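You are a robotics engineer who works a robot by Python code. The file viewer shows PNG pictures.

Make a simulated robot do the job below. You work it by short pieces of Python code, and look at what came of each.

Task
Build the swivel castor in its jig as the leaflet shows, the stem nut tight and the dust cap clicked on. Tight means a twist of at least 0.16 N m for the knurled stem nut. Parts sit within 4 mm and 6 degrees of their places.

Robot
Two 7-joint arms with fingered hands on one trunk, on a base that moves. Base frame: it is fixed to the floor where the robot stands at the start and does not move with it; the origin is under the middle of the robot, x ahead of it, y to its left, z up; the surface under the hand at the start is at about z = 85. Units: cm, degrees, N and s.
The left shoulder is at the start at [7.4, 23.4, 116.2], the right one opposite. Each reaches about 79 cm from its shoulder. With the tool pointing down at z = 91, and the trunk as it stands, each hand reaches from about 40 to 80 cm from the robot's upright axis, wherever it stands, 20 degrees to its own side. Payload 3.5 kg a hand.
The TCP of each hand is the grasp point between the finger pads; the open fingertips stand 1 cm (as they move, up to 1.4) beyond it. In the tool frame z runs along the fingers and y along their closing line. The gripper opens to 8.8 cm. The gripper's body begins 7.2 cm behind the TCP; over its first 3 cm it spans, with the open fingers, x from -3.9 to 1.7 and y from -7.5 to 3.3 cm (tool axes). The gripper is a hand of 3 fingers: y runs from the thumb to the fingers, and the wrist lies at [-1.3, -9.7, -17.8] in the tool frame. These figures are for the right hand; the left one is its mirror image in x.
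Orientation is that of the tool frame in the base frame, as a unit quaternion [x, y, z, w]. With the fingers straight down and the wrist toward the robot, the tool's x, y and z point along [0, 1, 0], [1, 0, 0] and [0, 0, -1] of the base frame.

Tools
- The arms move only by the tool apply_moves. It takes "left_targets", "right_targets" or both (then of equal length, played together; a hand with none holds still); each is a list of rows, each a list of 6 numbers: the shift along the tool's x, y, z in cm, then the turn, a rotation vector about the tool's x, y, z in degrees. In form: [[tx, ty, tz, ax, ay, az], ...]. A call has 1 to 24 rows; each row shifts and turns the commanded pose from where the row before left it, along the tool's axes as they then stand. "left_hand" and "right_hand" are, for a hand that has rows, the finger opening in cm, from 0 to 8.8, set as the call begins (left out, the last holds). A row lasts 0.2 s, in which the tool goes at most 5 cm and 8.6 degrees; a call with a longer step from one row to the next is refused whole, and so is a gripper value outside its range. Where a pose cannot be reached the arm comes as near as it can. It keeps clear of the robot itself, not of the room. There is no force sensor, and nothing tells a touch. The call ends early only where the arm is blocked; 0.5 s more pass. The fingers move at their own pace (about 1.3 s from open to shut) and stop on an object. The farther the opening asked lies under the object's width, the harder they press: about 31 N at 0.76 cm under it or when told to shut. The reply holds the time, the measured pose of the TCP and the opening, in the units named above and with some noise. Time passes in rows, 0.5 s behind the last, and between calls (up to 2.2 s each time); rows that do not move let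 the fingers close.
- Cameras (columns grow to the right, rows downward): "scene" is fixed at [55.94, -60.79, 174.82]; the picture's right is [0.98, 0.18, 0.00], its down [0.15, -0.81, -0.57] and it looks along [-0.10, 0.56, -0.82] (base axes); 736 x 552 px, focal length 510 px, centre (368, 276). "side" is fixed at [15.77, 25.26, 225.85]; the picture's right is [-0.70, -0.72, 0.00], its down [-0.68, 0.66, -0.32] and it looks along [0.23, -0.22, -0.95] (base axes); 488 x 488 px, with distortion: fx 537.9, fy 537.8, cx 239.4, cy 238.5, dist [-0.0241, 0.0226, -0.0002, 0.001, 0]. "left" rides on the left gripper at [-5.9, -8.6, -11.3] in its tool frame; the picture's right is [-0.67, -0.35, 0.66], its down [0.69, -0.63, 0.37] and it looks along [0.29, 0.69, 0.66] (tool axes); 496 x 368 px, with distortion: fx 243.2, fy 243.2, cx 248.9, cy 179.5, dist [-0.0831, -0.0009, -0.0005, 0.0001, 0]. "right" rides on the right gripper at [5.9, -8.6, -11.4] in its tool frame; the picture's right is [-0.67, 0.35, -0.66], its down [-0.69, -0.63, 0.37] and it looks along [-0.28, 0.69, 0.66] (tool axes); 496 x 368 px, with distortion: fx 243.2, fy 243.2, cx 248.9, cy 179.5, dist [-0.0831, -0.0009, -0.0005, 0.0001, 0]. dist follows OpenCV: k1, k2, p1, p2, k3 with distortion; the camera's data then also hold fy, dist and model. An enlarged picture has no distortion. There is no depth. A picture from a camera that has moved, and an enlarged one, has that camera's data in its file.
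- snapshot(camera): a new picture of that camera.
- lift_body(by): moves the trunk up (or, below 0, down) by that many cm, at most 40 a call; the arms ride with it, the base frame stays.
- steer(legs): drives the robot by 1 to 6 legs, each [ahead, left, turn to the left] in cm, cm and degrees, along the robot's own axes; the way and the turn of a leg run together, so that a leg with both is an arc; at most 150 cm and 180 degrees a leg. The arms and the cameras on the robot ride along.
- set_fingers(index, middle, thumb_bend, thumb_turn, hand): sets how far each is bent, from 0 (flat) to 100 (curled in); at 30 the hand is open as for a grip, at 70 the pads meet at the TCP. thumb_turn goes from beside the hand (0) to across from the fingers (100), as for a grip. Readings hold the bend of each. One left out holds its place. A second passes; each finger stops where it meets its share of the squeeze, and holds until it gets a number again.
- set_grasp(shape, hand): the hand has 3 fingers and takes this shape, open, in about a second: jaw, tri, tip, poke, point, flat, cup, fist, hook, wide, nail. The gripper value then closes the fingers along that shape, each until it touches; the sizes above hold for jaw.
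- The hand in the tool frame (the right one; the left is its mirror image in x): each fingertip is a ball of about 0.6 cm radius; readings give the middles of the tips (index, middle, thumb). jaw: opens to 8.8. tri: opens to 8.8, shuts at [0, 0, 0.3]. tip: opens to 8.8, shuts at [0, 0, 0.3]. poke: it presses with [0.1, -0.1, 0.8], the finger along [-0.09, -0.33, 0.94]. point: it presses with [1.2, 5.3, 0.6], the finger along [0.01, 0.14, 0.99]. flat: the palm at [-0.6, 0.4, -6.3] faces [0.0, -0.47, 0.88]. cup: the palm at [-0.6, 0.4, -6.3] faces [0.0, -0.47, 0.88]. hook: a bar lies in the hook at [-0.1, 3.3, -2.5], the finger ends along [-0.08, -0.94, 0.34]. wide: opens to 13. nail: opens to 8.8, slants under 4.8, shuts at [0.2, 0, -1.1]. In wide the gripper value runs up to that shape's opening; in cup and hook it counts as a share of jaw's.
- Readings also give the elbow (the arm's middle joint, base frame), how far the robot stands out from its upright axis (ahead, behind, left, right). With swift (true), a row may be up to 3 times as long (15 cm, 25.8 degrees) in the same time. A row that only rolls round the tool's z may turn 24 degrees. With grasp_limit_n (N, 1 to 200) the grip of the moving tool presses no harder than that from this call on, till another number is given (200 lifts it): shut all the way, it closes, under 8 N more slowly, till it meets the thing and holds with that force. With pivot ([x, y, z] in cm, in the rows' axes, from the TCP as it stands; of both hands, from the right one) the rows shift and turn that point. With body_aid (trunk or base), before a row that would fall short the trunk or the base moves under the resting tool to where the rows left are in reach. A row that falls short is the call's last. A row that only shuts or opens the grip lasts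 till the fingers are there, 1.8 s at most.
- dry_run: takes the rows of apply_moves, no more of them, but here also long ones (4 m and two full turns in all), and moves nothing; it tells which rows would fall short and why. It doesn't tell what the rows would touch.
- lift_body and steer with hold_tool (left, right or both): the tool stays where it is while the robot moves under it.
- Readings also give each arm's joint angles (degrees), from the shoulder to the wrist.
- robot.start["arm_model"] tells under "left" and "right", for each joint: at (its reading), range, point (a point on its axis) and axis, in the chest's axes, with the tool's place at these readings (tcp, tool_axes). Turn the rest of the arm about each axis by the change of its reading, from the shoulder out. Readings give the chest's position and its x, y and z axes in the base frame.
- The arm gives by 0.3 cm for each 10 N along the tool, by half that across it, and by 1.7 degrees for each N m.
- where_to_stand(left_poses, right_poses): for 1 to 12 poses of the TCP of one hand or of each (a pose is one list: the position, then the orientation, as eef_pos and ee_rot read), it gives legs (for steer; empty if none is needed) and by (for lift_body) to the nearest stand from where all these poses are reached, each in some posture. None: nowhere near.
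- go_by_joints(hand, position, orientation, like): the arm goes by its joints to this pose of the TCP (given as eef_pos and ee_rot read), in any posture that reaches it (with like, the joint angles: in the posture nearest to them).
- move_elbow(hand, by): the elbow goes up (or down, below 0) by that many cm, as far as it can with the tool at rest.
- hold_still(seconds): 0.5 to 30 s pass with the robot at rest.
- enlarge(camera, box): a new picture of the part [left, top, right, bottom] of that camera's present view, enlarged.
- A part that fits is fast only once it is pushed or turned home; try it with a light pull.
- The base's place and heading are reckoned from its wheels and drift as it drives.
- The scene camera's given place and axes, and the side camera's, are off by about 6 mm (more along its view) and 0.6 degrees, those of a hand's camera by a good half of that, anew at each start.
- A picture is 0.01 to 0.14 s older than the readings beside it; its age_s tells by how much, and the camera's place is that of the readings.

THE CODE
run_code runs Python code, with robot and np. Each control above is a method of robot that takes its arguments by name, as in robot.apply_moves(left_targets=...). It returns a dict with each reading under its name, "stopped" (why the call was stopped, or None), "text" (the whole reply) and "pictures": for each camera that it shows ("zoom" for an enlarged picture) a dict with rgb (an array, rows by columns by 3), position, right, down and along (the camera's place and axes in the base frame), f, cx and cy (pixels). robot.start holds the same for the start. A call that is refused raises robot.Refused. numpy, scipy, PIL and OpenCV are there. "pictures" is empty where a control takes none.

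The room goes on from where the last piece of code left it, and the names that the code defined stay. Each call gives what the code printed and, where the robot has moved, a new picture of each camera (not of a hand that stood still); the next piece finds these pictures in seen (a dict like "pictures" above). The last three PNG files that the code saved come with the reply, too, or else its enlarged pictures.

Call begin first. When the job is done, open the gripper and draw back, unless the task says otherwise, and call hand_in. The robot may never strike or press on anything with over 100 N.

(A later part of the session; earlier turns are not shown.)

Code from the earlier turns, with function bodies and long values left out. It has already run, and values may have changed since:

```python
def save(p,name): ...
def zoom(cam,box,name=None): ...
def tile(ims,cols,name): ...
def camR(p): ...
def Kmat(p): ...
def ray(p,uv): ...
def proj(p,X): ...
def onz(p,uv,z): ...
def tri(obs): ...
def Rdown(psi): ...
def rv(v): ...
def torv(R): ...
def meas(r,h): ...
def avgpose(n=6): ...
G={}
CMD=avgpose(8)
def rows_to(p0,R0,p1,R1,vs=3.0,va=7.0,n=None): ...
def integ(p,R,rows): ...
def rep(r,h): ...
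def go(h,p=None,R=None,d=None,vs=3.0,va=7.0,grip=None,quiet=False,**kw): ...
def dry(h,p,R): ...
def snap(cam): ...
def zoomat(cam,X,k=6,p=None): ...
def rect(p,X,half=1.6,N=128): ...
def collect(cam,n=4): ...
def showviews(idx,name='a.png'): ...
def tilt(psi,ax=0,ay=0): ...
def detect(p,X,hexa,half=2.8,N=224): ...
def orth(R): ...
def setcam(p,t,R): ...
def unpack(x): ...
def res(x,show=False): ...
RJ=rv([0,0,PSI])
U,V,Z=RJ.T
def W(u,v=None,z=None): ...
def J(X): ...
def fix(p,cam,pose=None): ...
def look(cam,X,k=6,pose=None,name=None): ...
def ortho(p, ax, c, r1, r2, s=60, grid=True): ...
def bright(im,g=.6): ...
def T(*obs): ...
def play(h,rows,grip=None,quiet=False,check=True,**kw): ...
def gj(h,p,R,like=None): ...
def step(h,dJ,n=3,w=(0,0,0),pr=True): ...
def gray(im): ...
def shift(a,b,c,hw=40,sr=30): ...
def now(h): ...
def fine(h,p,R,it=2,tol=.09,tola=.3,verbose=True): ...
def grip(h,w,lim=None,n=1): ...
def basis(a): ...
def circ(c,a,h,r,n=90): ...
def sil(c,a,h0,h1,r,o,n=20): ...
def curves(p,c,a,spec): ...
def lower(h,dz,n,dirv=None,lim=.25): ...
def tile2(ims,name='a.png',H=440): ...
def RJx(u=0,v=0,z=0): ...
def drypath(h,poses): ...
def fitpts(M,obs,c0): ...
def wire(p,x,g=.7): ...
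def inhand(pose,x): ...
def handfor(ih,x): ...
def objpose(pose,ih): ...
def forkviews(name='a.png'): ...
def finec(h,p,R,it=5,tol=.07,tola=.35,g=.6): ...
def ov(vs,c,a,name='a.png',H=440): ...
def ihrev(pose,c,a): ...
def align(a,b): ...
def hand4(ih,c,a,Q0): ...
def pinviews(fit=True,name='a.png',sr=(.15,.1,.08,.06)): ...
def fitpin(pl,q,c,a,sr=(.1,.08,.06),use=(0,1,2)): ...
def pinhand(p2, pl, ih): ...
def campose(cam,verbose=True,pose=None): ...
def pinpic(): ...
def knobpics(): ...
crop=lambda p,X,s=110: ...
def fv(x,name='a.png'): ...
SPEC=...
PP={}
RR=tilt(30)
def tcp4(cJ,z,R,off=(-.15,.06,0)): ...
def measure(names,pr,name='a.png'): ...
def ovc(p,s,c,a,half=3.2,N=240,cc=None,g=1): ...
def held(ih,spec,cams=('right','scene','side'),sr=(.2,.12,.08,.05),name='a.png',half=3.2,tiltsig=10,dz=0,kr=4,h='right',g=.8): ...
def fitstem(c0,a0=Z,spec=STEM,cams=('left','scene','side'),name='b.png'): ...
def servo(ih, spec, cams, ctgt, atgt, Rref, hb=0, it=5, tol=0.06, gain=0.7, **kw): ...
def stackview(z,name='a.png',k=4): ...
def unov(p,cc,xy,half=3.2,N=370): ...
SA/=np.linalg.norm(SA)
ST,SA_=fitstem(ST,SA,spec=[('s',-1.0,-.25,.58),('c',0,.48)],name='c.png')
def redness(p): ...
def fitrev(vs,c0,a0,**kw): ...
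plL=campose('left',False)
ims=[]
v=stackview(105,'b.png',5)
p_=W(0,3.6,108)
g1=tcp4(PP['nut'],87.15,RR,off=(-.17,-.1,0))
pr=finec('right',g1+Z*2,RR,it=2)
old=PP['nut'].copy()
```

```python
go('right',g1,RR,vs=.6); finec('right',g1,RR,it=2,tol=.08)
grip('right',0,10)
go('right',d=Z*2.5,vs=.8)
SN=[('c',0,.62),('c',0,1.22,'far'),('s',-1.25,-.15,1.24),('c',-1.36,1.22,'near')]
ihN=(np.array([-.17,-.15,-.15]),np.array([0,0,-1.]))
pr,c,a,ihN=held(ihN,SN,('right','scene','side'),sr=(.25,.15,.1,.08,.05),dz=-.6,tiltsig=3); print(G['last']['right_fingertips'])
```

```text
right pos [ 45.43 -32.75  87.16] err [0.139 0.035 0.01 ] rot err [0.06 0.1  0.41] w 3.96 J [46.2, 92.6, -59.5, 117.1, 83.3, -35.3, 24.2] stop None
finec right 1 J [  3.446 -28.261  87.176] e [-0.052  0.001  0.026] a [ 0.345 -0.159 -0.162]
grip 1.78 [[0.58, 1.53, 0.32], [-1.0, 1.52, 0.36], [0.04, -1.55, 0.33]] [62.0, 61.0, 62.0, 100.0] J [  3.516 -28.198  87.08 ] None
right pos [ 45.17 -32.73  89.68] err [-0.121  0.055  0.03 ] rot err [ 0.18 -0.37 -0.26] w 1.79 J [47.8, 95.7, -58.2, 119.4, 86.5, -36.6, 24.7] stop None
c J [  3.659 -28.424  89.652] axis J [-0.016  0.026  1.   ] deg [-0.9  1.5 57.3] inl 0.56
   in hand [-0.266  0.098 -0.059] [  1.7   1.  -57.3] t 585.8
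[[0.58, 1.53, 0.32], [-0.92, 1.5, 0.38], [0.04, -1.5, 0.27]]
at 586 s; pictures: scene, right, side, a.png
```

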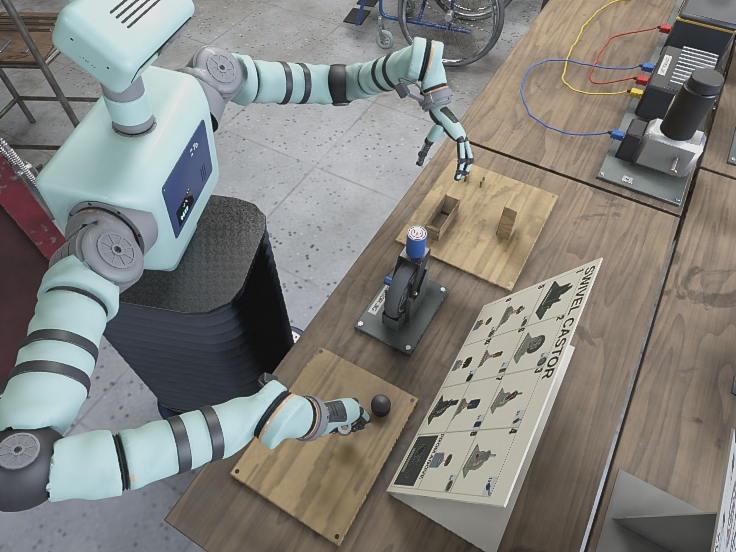

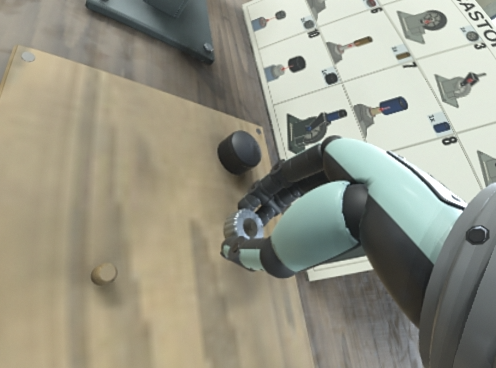

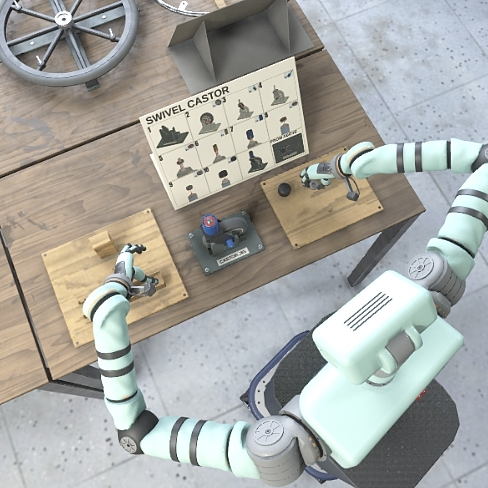

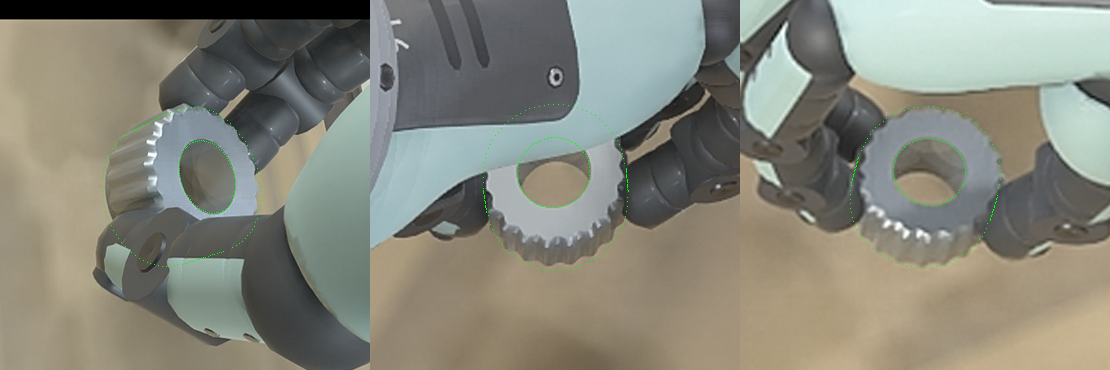

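```python
SN=[('c',0,.62),('c',0,1.2,'far'),('s',-1.1,-.15,1.23),('c',-1.18,1.2,'near')]
ST,SA_=fitstem(ST,SA,spec=[('s',-.9,-.25,.58),('c',0,.48)],name='c.png')
go('right',d=Z*7,vs=1.5)
go('right',W(3,-18,110),RR,vs=1.8,va=3)
go('right',*hand4(ihN,ST+Z*3.2,SA,RR),vs=1.8)
kwN=dict(sr=(.2,.12,.08,.05),dz=-.6,tiltsig=3)
pr,c,a,ihN=servo(ihN,SN,('right','scene','left','side'),ST+SA*1.75,SA,RR,hb=1.38,**kwN)
```

```text
c J [ -0.062   3.642 106.673] axis J [ 0.019 -0.017  1.   ] deg [ 1.1 -1.  57.3] inl 0.78
right pos [ 45.26 -32.94  96.76] err [-0.031 -0.155  0.11 ] rot err [ 0.28 -0.43 -0.16] w 1.85 J [54.0, 101.8, -54.0, 121.4, 102.2, -44.4, 21.2] stop None
right pos [ 48.26 -22.88 109.93] err [-0.03   0.077 -0.07 ] rot err [ 0.3  -0.17 -0.26] w 1.87 J [79.2, 85.5, -50.1, 117.8, 112.3, -77.7, 47.8] stop None
right pos [ 52.41  -1.28 109.7 ] err [-0.09   0.09  -0.121] rot err [ 0.24 -0.33 -0.25] w 1.87 J [98.5, 48.1, -62.1, 101.9, 100.0, -87.6, 74.5] stop None
c J [ -0.142   3.647 109.912] axis J [ 0.017 -0.047  0.999] deg [ 1.  -2.7 57.2] inl 0.6
   in hand [-0.295 -0.001 -0.146] [ -0.9  -0.4 -57.3] t 595.1
   mouth err [-0.105  0.069  1.491] ang 3.03
c J [ -0.076   3.646 108.365] axis J [0.021 0.005 1.   ] deg [ 1.2  0.3 57.3] inl 0.69
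   in hand [-0.279  0.008 -0.104] [ -1.7  -0.  -57.3] t 597.2
   mouth err [-0.044 -0.004 -0.058] ang 1.03
at 597 s; pictures: scene, right, side, c.png, a.png
```

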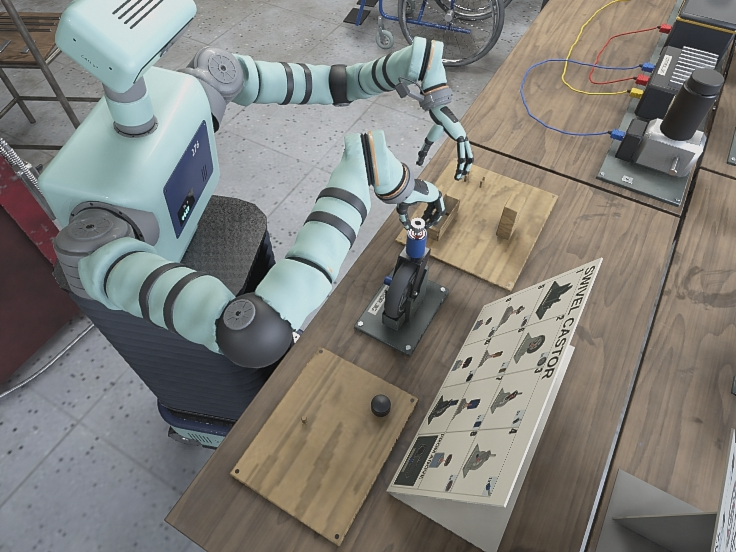

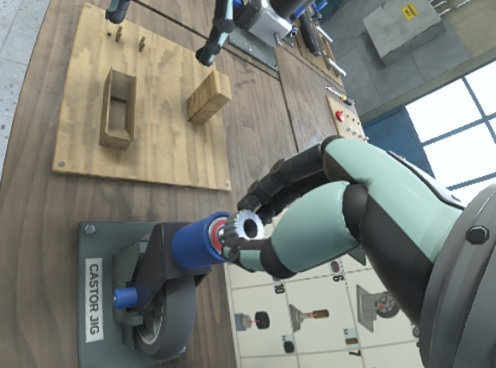

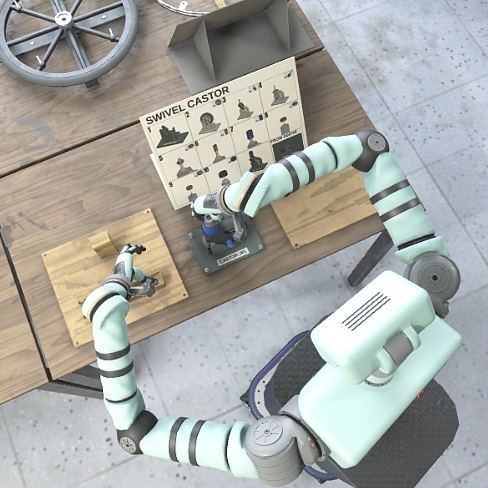

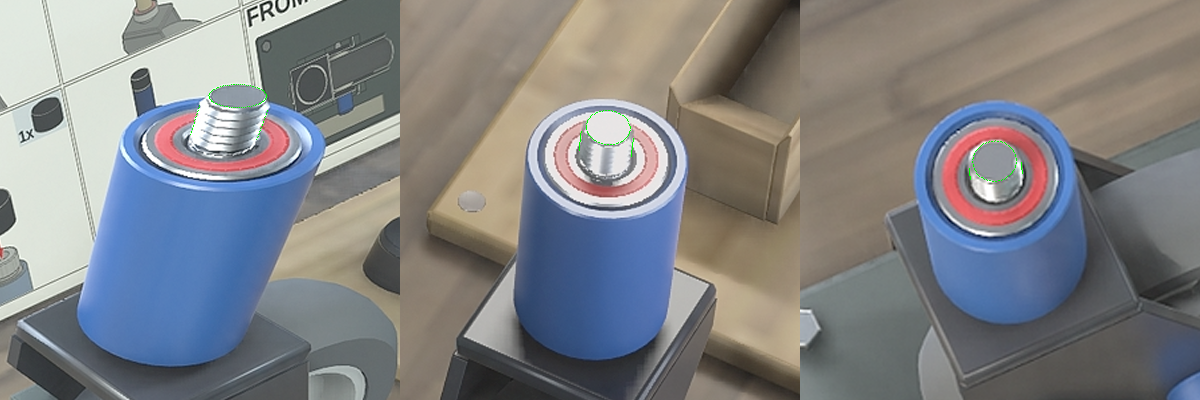

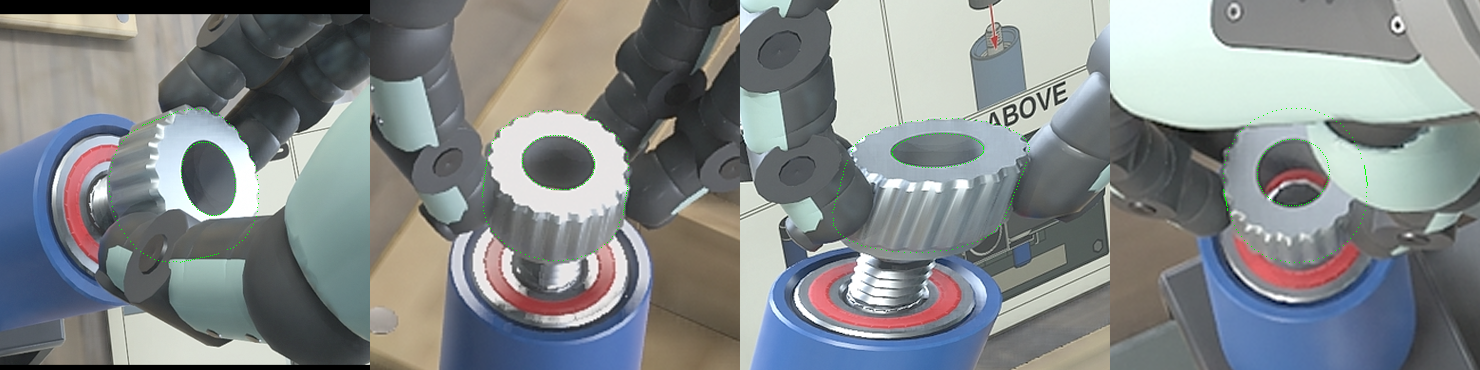

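```python
go('right',d=U*.03-SA*.2,quiet=True)
for i in range(6):
    go('right',d=-SA*.17,quiet=True,check=False)
    pr,c,a,ih=held(ihN,SN,('right','scene','left','side'),**kwN); 
    slip=ihN[0][2]-ih[0][2]; lag=J(c)[2]-(108.365-.2-.17*(i+1)); print('lag',lag,'slip',slip); ihN=ih
    if lag>.2: break
```

```text
c J [ -0.043   3.709 107.994] axis J [0.006 0.013 1.   ] deg [ 0.3  0.8 57.3] inl 0.73
   in hand [-0.196  0.016 -0.098] [ -0.7  -0.2 -57.3] t 599.1
lag -0.0007528217383878655 slip -0.006403241589174338
c J [ -0.05    3.675 107.9  ] axis J [-0.006  0.008  1.   ] deg [-0.3  0.5 57.3] inl 0.73
   in hand [-0.242  0.005 -0.149] [ -0.4  -0.9 -57.3] t 600.6
lag 0.07549636736767695 slip 0.051121613670358376
c J [ -0.056   3.668 107.894] axis J [-0.006  0.008  1.   ] deg [-0.4  0.5 57.3] inl 0.67
   in hand [-0.23   0.015 -0.216] [ -0.5  -0.8 -57.3] t 602.2
lag 0.2391697753922415 slip 0.06680876097335753
at 602 s; pictures: scene, right, side, a.png
```

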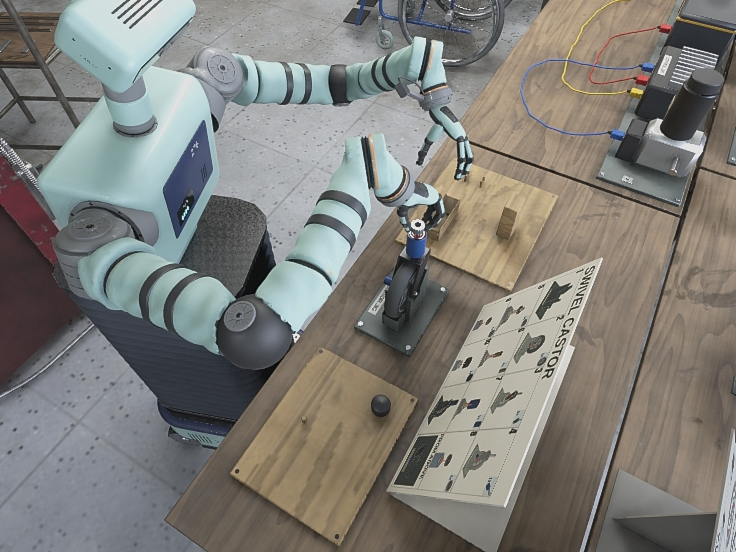

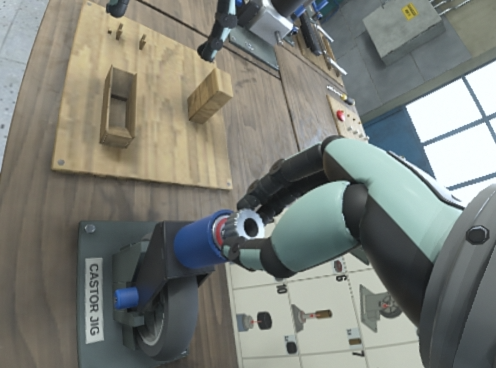

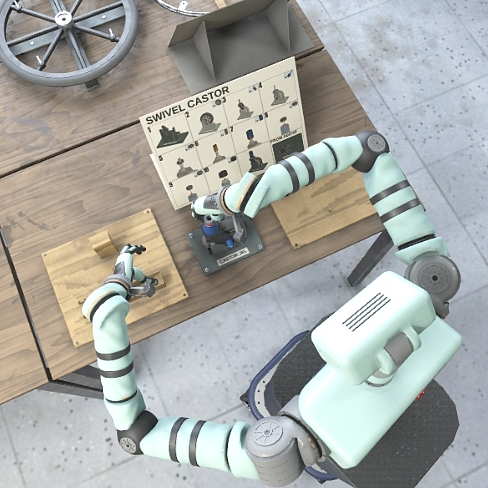

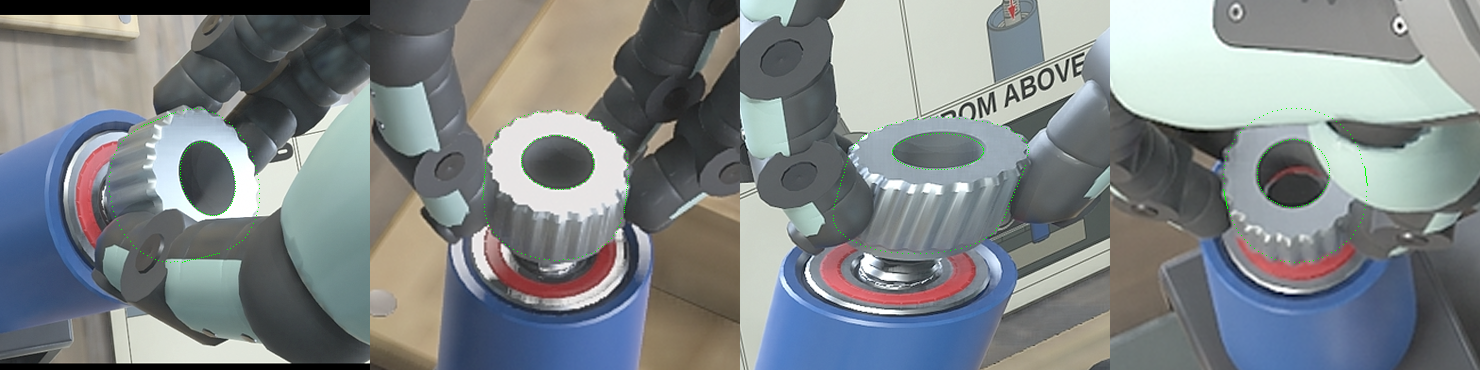

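```python
def turn(h,ang,ih0,dz=0,step=7.,axis=None,**kw):
    axis=SA if axis is None else axis
    p,Q=CMD[h]; c=p+Q@ih0; n=int(np.ceil(abs(ang)/step)); rows=[]
    for i in range(1,n+1):
        Q1=rv(axis*ang*i/n)@CMD[h][1]; p1=c+axis*dz*i/n-Q1@ih0
        rows+=rows_to(p,Q,p1,Q1,n=1); p,Q=p1,Q1
    return play(h,rows,**kw)
def yaw(Q): return np.degrees(np.arctan2(Q[1,1],Q[0,1]))
go('right',d=SA*.9,vs=.4)
turn('right',80,ihN[0])
pr,c,a,ihN=held(ihN,SN,('right','scene','left','side'),**kwN); print(yaw(pr[1]))
```

```text
right pos [ 52.59  -1.31 108.37] err [-0.019 -0.005 -0.092] rot err [-0.31  0.19  0.02] w 1.8 J [99.0, 46.6, -64.3, 100.9, 99.9, -89.4, 74.6] stop None
right pos [ 52.49  -1.68 108.32] err [-0.038 -0.094 -0.143] rot err [-0.17  0.07  0.32] w 1.82 J [91.2, 34.1, -47.5, 68.8, 145.3, -110.3, -17.8] stop None
c J [ -0.104   3.692 108.362] axis J [0.04  0.012 0.999] deg [ 2.3  0.7 57.2] inl 0.67
   in hand [-0.226  0.033  0.003] [ -2.8  -1.4 -57.2] t 607.3
109.92259291178644
at 607 s; pictures: scene, right, side, a.png
```

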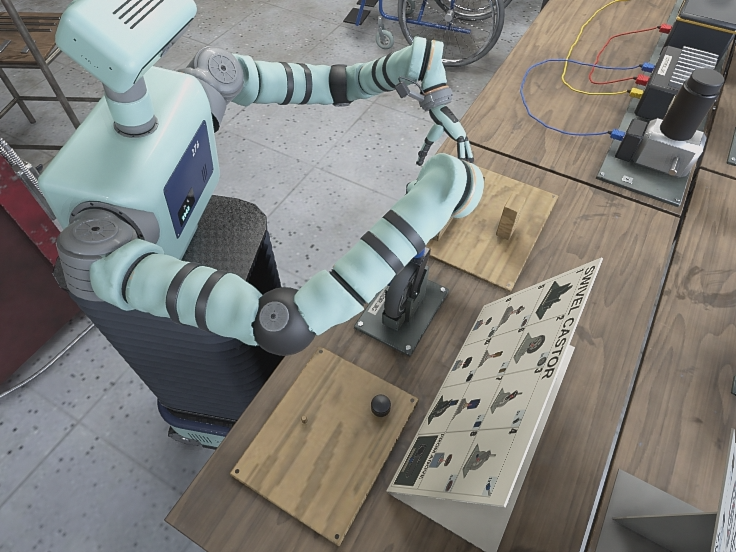

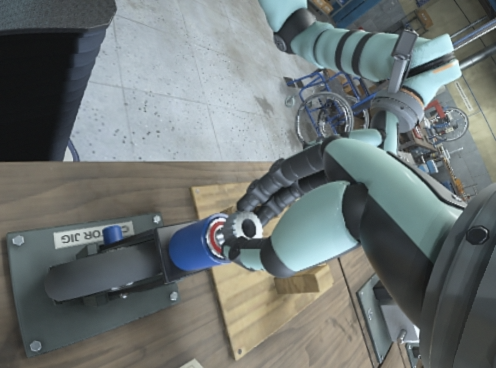

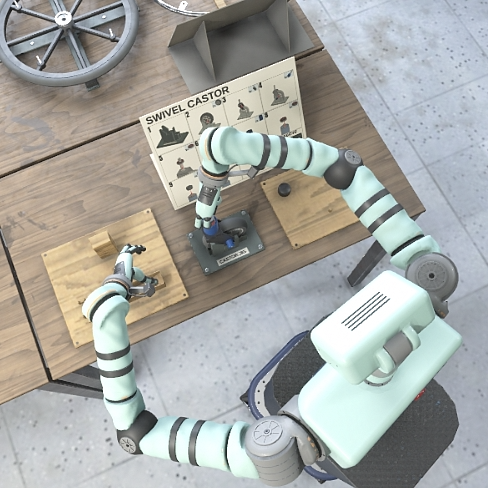

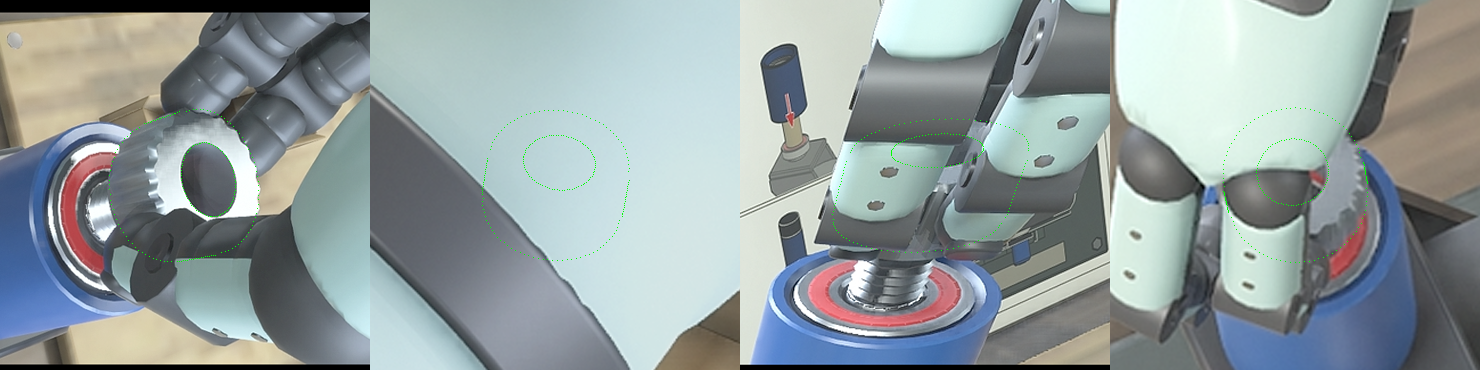

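```python
import inspect
v=stackview(107.3)
pm,Rm=now('right'); print(J(pm),yaw(Rm),G['last']['right_gripper_width'],G['last']['right_fingertips'], G['last']['right_elbow'] if 'right_elbow' in G['last'] else None)
print(G['last']['text'])
```

```text
[ -0.241   3.433 108.32 ] 109.92005758151677 1.76 [[0.58, 1.44, 0.29], [-1.06, 1.49, 0.41], [0.07, -1.59, 0.27]] [36.94, -29.23, 116.58]
time: 608.9
left_eef_pos: [55.01, 16.16, 105.55]
left_ee_rot: [0.788, 0.557, -0.216, 0.149]
left_gripper_width: 7.25
left_shape: jaw
left_bend: [38.0, 38.0, 37.0, 98.0]
left_fingertips: [[-0.54, 4.16, 0.38], [0.85, 4.07, 0.39], [0.07, -4.26, 0.29]]
left_joint angles: [55.6, 47.9, -13.9, 98.9, 106.7, -97.6, 62.5]
left_elbow: [28.77, 41.55, 104.43]
right_eef_pos: [52.48, -1.69, 108.32]
right_ee_rot: [-0.173, 0.985, -0.004, 0.006]
right_gripper_width: 1.76
right_shape: jaw
right_bend: [63.0, 61.0, 62.0, 100.0]
right_fingertips: [[0.58, 1.44, 0.29], [-1.06, 1.49, 0.41], [0.07, -1.59, 0.27]]
right_joint angles: [91.2, 34.2, -47.5, 68.9, 145.2, -110.2, -17.7]
right_elbow: [36.94, -29.23, 116.58]
trunk travel left (down, up): [-22.6, 22.9]
robot x, y, heading: [0.07, -0.46, 0.1]
stands out: [62.2, 23.0, 49.4, 36.7]
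chest position: [1.51, 0.07, 114.88]
chest axes: [[0.9898, -0.0001, -0.1426], [0.0, 1.0, -0.0007], [0.1426, 0.0007, 0.9898]]
at 609 s; pictures: scene, side, a.png
```

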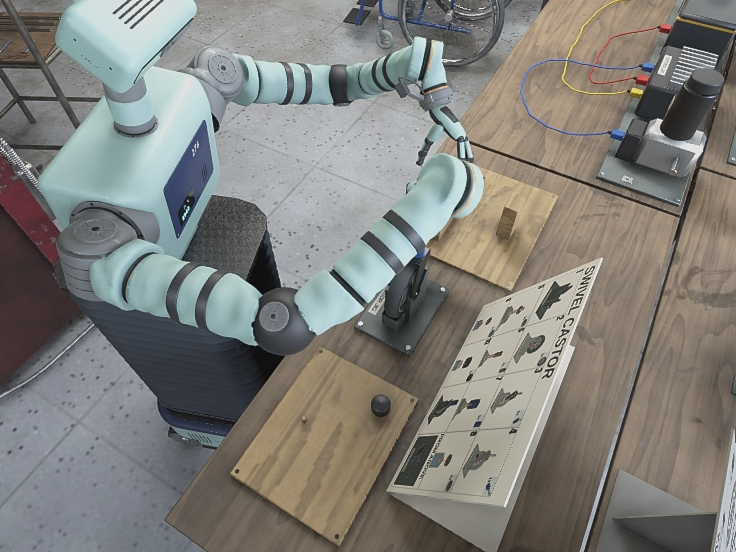

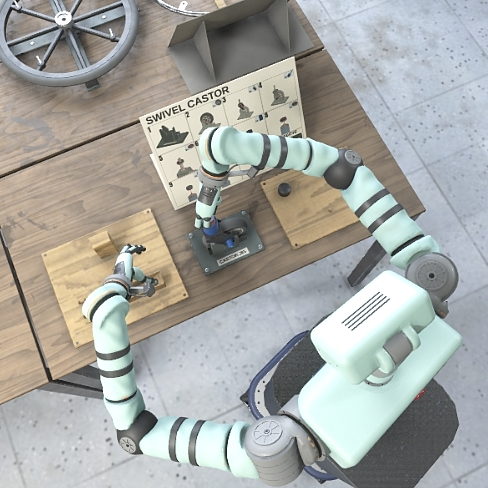

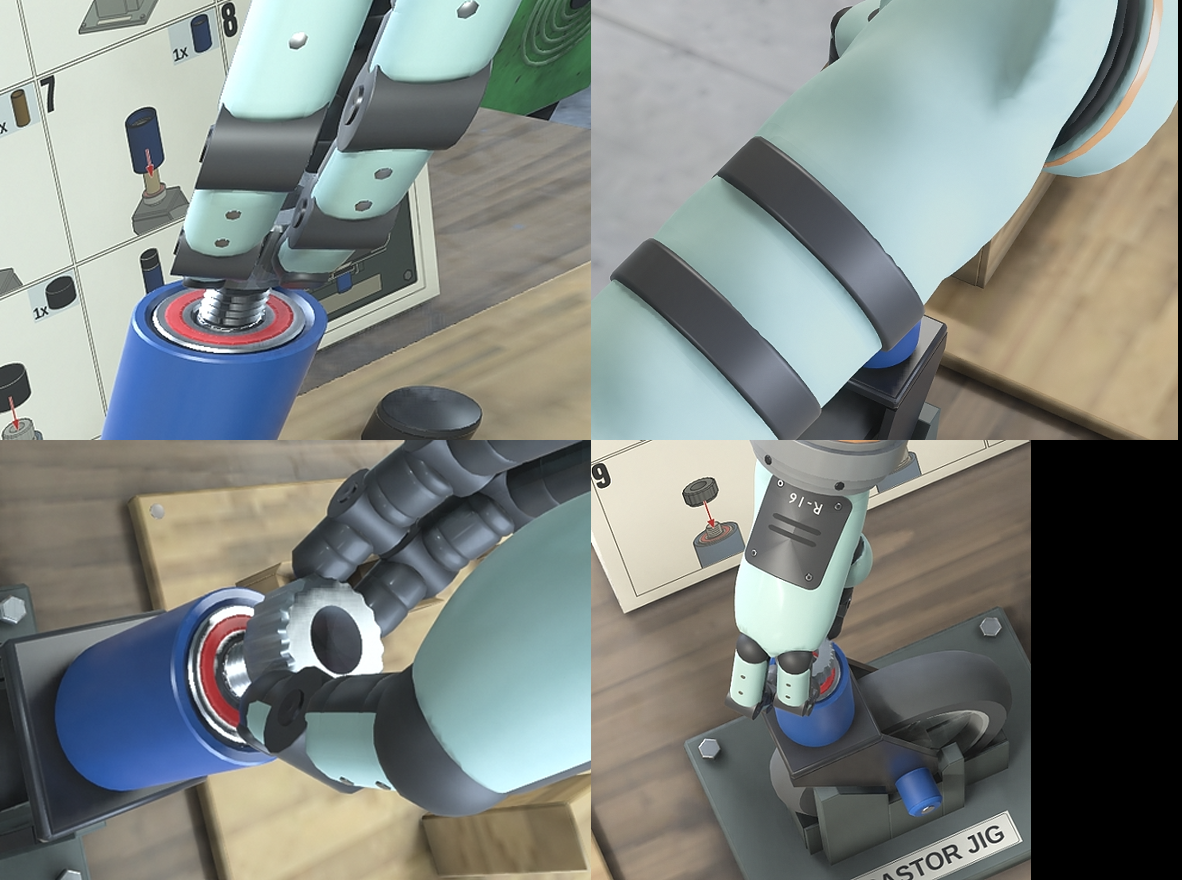

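```python
ihN=(np.array([-0.235,0.015,-0.10]),np.array([-0.015,-0.013,-1.]))
pr=campose('right'); print('nut',J(pr[0]+pr[1]@ihN[0]),'cmd',J(CMD['right'][0]+CMD['right'][1]@ihN[0]))
z1=zoom('scene',[270,380,410,470]) 
tile2([z1,look('left',W(-.05,3.65,107),6,campose('left',False))],'b.png')
```

```text
campose right ['jNL', 'jNR', 'jFR', 'jFL', 'lFR'] [ 0.006  0.095  0.045  0.04   0.011 -0.016] res 0.019854074722857076
nut [ -0.098   3.686 108.467] cmd [ -0.06    3.708 108.565]
at 610 s; pictures: scene, side, b.png
```

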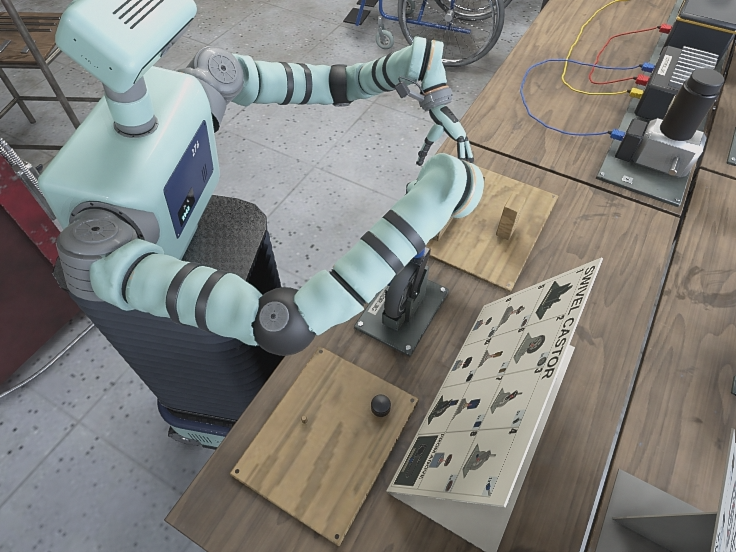

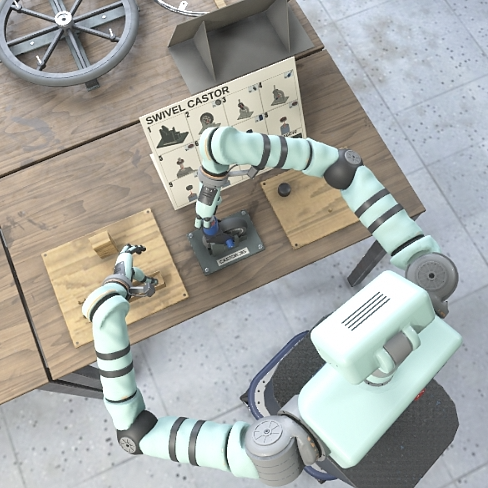

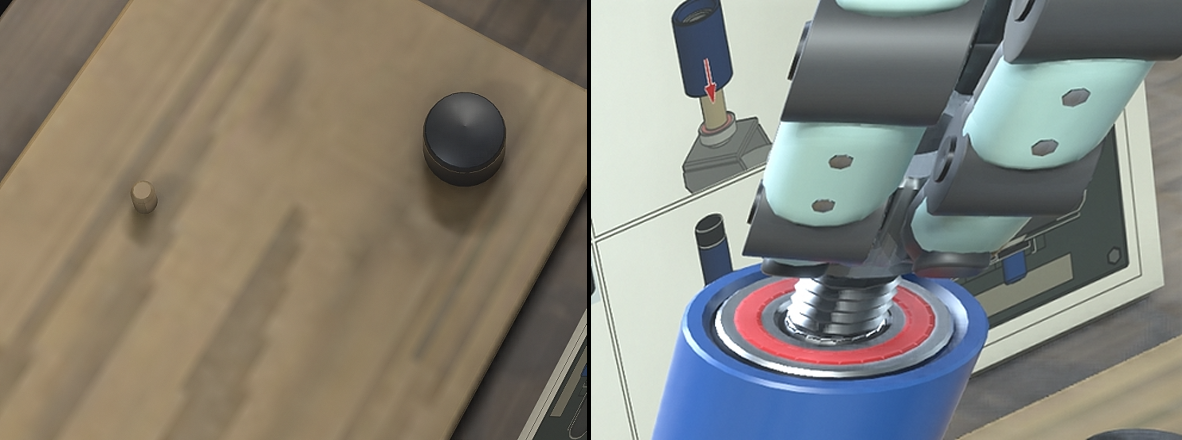

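```python
go('right',d=RJ@np.array([0.03,-0.03,0]),quiet=True,check=False)
lower('right',.15,5,lim=.2)
pr,c,a,ih_=held(ihN,SN,('right',),name='a.png',**kwN)
print(J(pr[0]))
```

```text
0.15 lag 0.01 J [ -0.219   3.462 108.18 ] rot [0. 0. 0.] w 1.84
0.30 lag 0.12 J [ -0.271   3.369 108.14 ] rot [0.1  0.06 0.  ] w 1.84
0.45 lag 0.10 J [ -0.295   3.466 107.97 ] rot [0.1  0.06 0.  ] w 1.84
0.60 lag 0.23 J [ -0.292   3.457 107.95 ] rot [0.1  0.06 0.  ] w 1.84
c J [ -0.072   3.343 108.189] axis J [0.02  0.035 0.999] deg [ 1.1  2.  57.2] inl 0.78
   in hand [-0.068 -0.17  -0.301] [ -2.7   0.3 -57.2] t 613.5
[ -0.228   3.431 107.886]
at 613 s; pictures: scene, right, side, a.png
```

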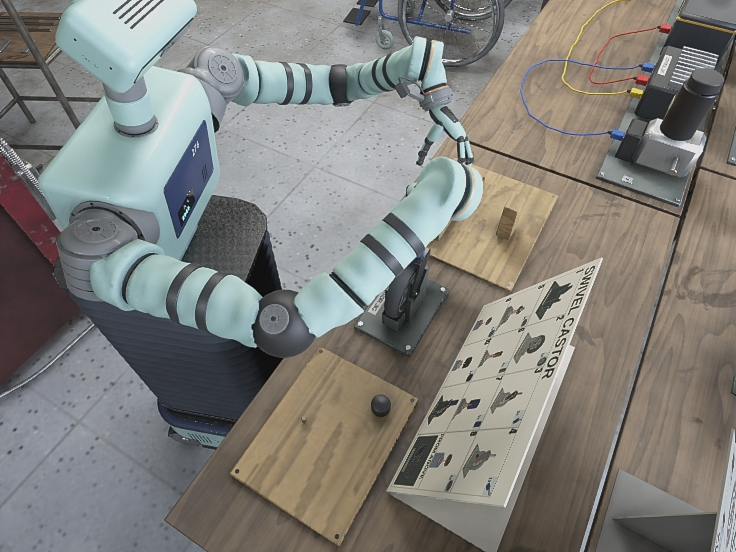

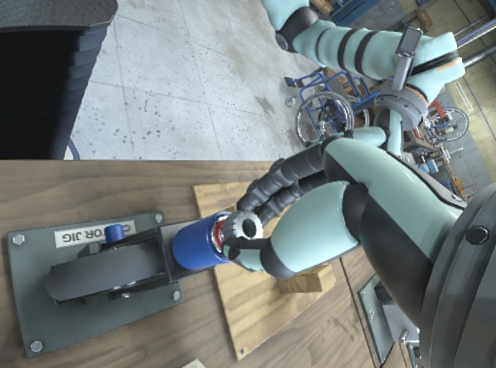

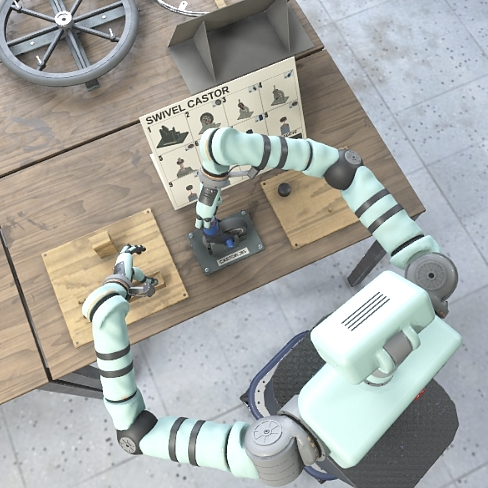

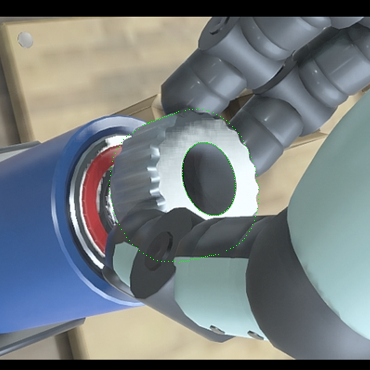

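```python
lower('right',.1,2,lim=.3)
for i in range(4):
    r=turn('right',-20,ihN[0],dz=0,step=7,quiet=True)
    pm,Rm=meas(r,'right'); print('yaw',round(yaw(Rm),1),round(yaw(CMD['right'][1]),1),'nut',J(pm+Rm@ihN[0]),'cmd',J(CMD['right'][0]+CMD['right'][1]@ihN[0]),r['right_gripper_width'])
pr,c,a,ih_=held(ihN,SN,('right','left','scene','side'),name='a.png',**kwN)
```

```text
0.10 lag -0.09 J [ -0.328   3.529 107.76 ] rot [0. 0. 0.] w 1.85
0.20 lag -0.00 J [ -0.325   3.519 107.75 ] rot [0. 0. 0.] w 1.71
yaw 89.9 89.7 nut [ -0.13    3.669 107.873] cmd [ -0.03    3.678 107.765] 1.7
yaw 70.2 69.7 nut [ -0.093   3.779 107.892] cmd [ -0.03    3.678 107.765] 1.7
yaw 50.0 49.7 nut [ -0.01    3.678 108.023] cmd [ -0.03    3.678 107.765] 1.7
yaw 29.7 29.7 nut [ -0.061   3.673 107.823] cmd [ -0.03    3.678 107.765] 1.7
c J [ -0.058   3.651 107.827] axis J [-0.024  0.014  1.   ] deg [-1.4  0.8 57.3] inl 0.64
   in hand [-0.256  0.024 -0.077] [  0.7  -0.9 -57.3] t 620.0
at 620 s; pictures: scene, right, side, a.png
```

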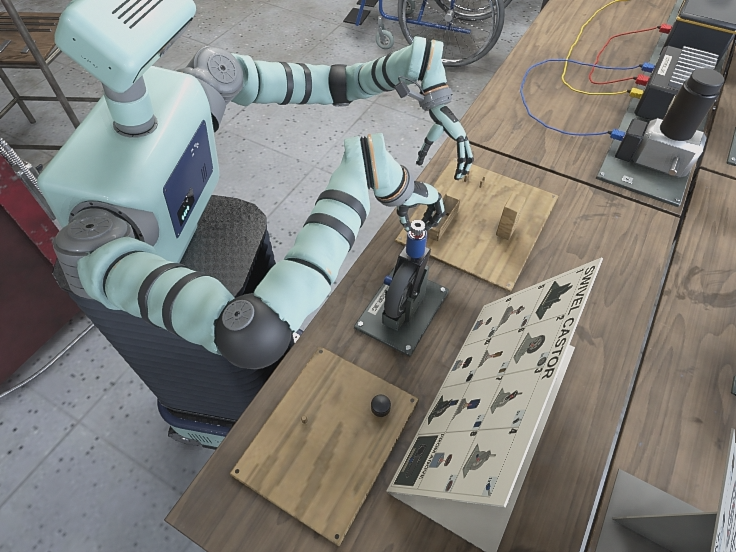

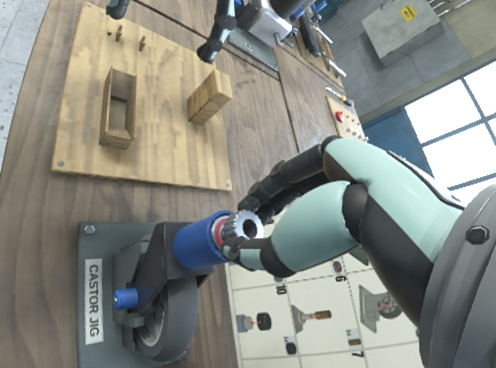

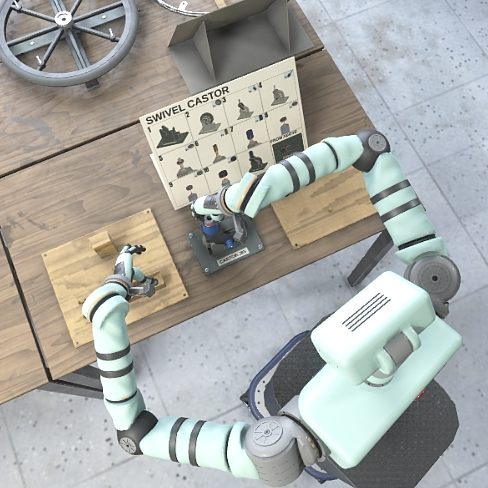

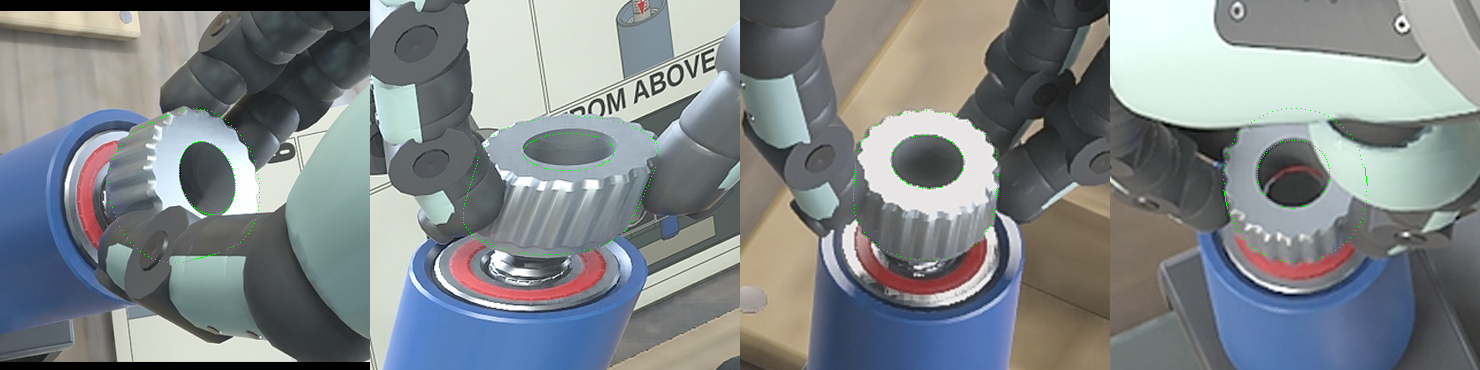

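```python
ihN=(np.array([-0.25,0.02,-0.08]),np.array([0.0,-0.013,-1.]))
for i in range(3):
    r=turn('right',-17,ihN[0],dz=-.04,step=6,quiet=True)
    pm,Rm=meas(r,'right'); print('yaw',round(yaw(Rm),1),round(yaw(CMD['right'][1]),1),'nut',J(pm+Rm@ihN[0]),'cmd',J(CMD['right'][0]+CMD['right'][1]@ihN[0]),r['right_gripper_width'],r['right_elbow'])
pr,c,a,ih_=held(ihN,SN,('right','left','scene','side'),name='a.png',**kwN)
```

```text
yaw 12.9 12.7 nut [  0.107   3.635 107.845] cmd [ -0.015   3.672 107.706] 1.73 [35.58, -31.93, 123.97]
yaw -4.3 -4.3 nut [ -0.128   3.57  107.825] cmd [ -0.015   3.671 107.666] 1.73 [35.34, -29.51, 126.78]
yaw -21.4 -21.3 nut [ -0.035   3.688 107.795] cmd [ -0.015   3.671 107.626] 1.74 [35.19, -26.17, 128.44]
c J [ -0.056   3.646 107.846] axis J [-0.007  0.007  1.   ] deg [-0.4  0.4 57.3] inl 0.6
   in hand [-0.256  0.011 -0.14 ] [ -0.9  -1.1 -57.3] t 623.7
at 624 s; pictures: scene, right, side, a.png
```

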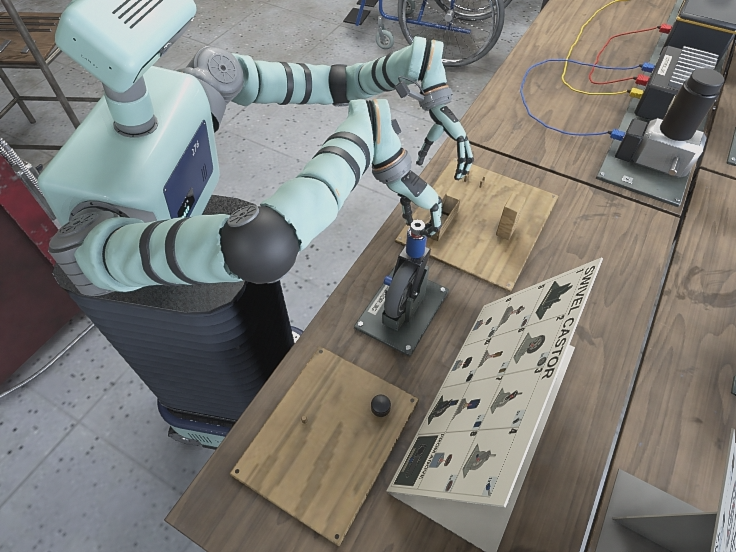

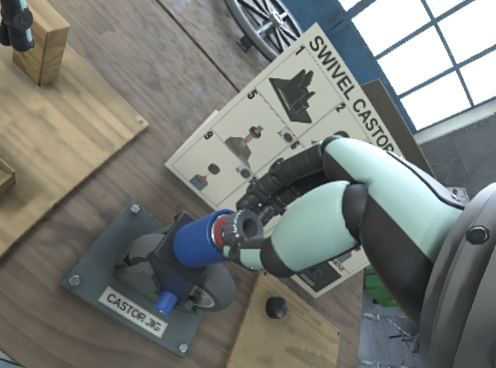

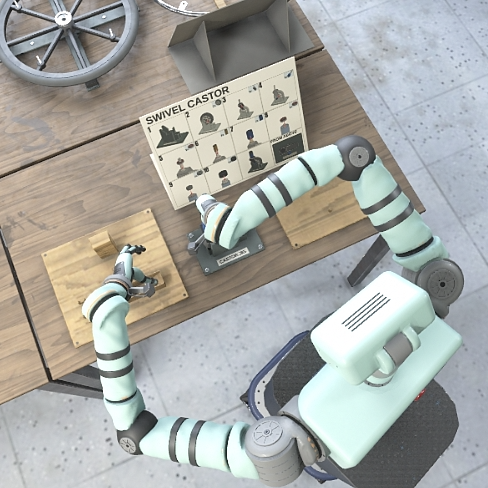

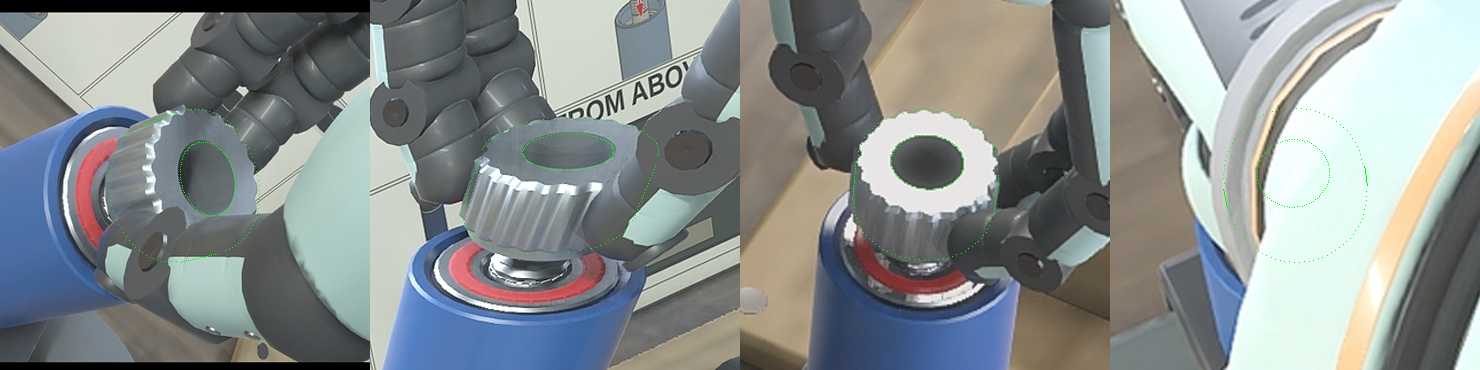

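```python
plL=campose('left',False)
cN=W(-.055,3.645,106.8)
A0=[look('left',cN,6,plL),look('scene',cN,6)]
p0,_=now('right'); print(J(p0),J(CMD['right'][0]))
for i in range(4):
    r=go('right',d=[0,0,.1],quiet=True,check=False); print(J(meas(r,'right')[0]),J(CMD['right'][0]))
pr,c,a,ih_=held(ihN,SN,('right','left','scene'),name='a.png',**kwN)
A1=[look('left',cN,6,plL),look('scene',cN,6)]
tile2(A0+A1,'b.png')
```

```text
[ -0.071   3.908 107.68 ] [ -0.029   3.92  107.541]
[ -0.08    3.905 107.7  ] [ -0.029   3.92  107.641]
[ -0.209   3.848 107.75 ] [ -0.029   3.92  107.741]
[ -0.222   3.854 107.77 ] [ -0.029   3.92  107.841]
[ -0.086   3.86  107.84 ] [ -0.029   3.92  107.941]
c J [ -0.045   3.619 107.851] axis J [0.019 0.017 1.   ] deg [ 1.1  1.  57.3] inl 0.58
   in hand [-0.262  0.032 -0.008] [ -0.2   0.3 -57.3] t 627.6
at 628 s; pictures: scene, side, a.png, b.png
```

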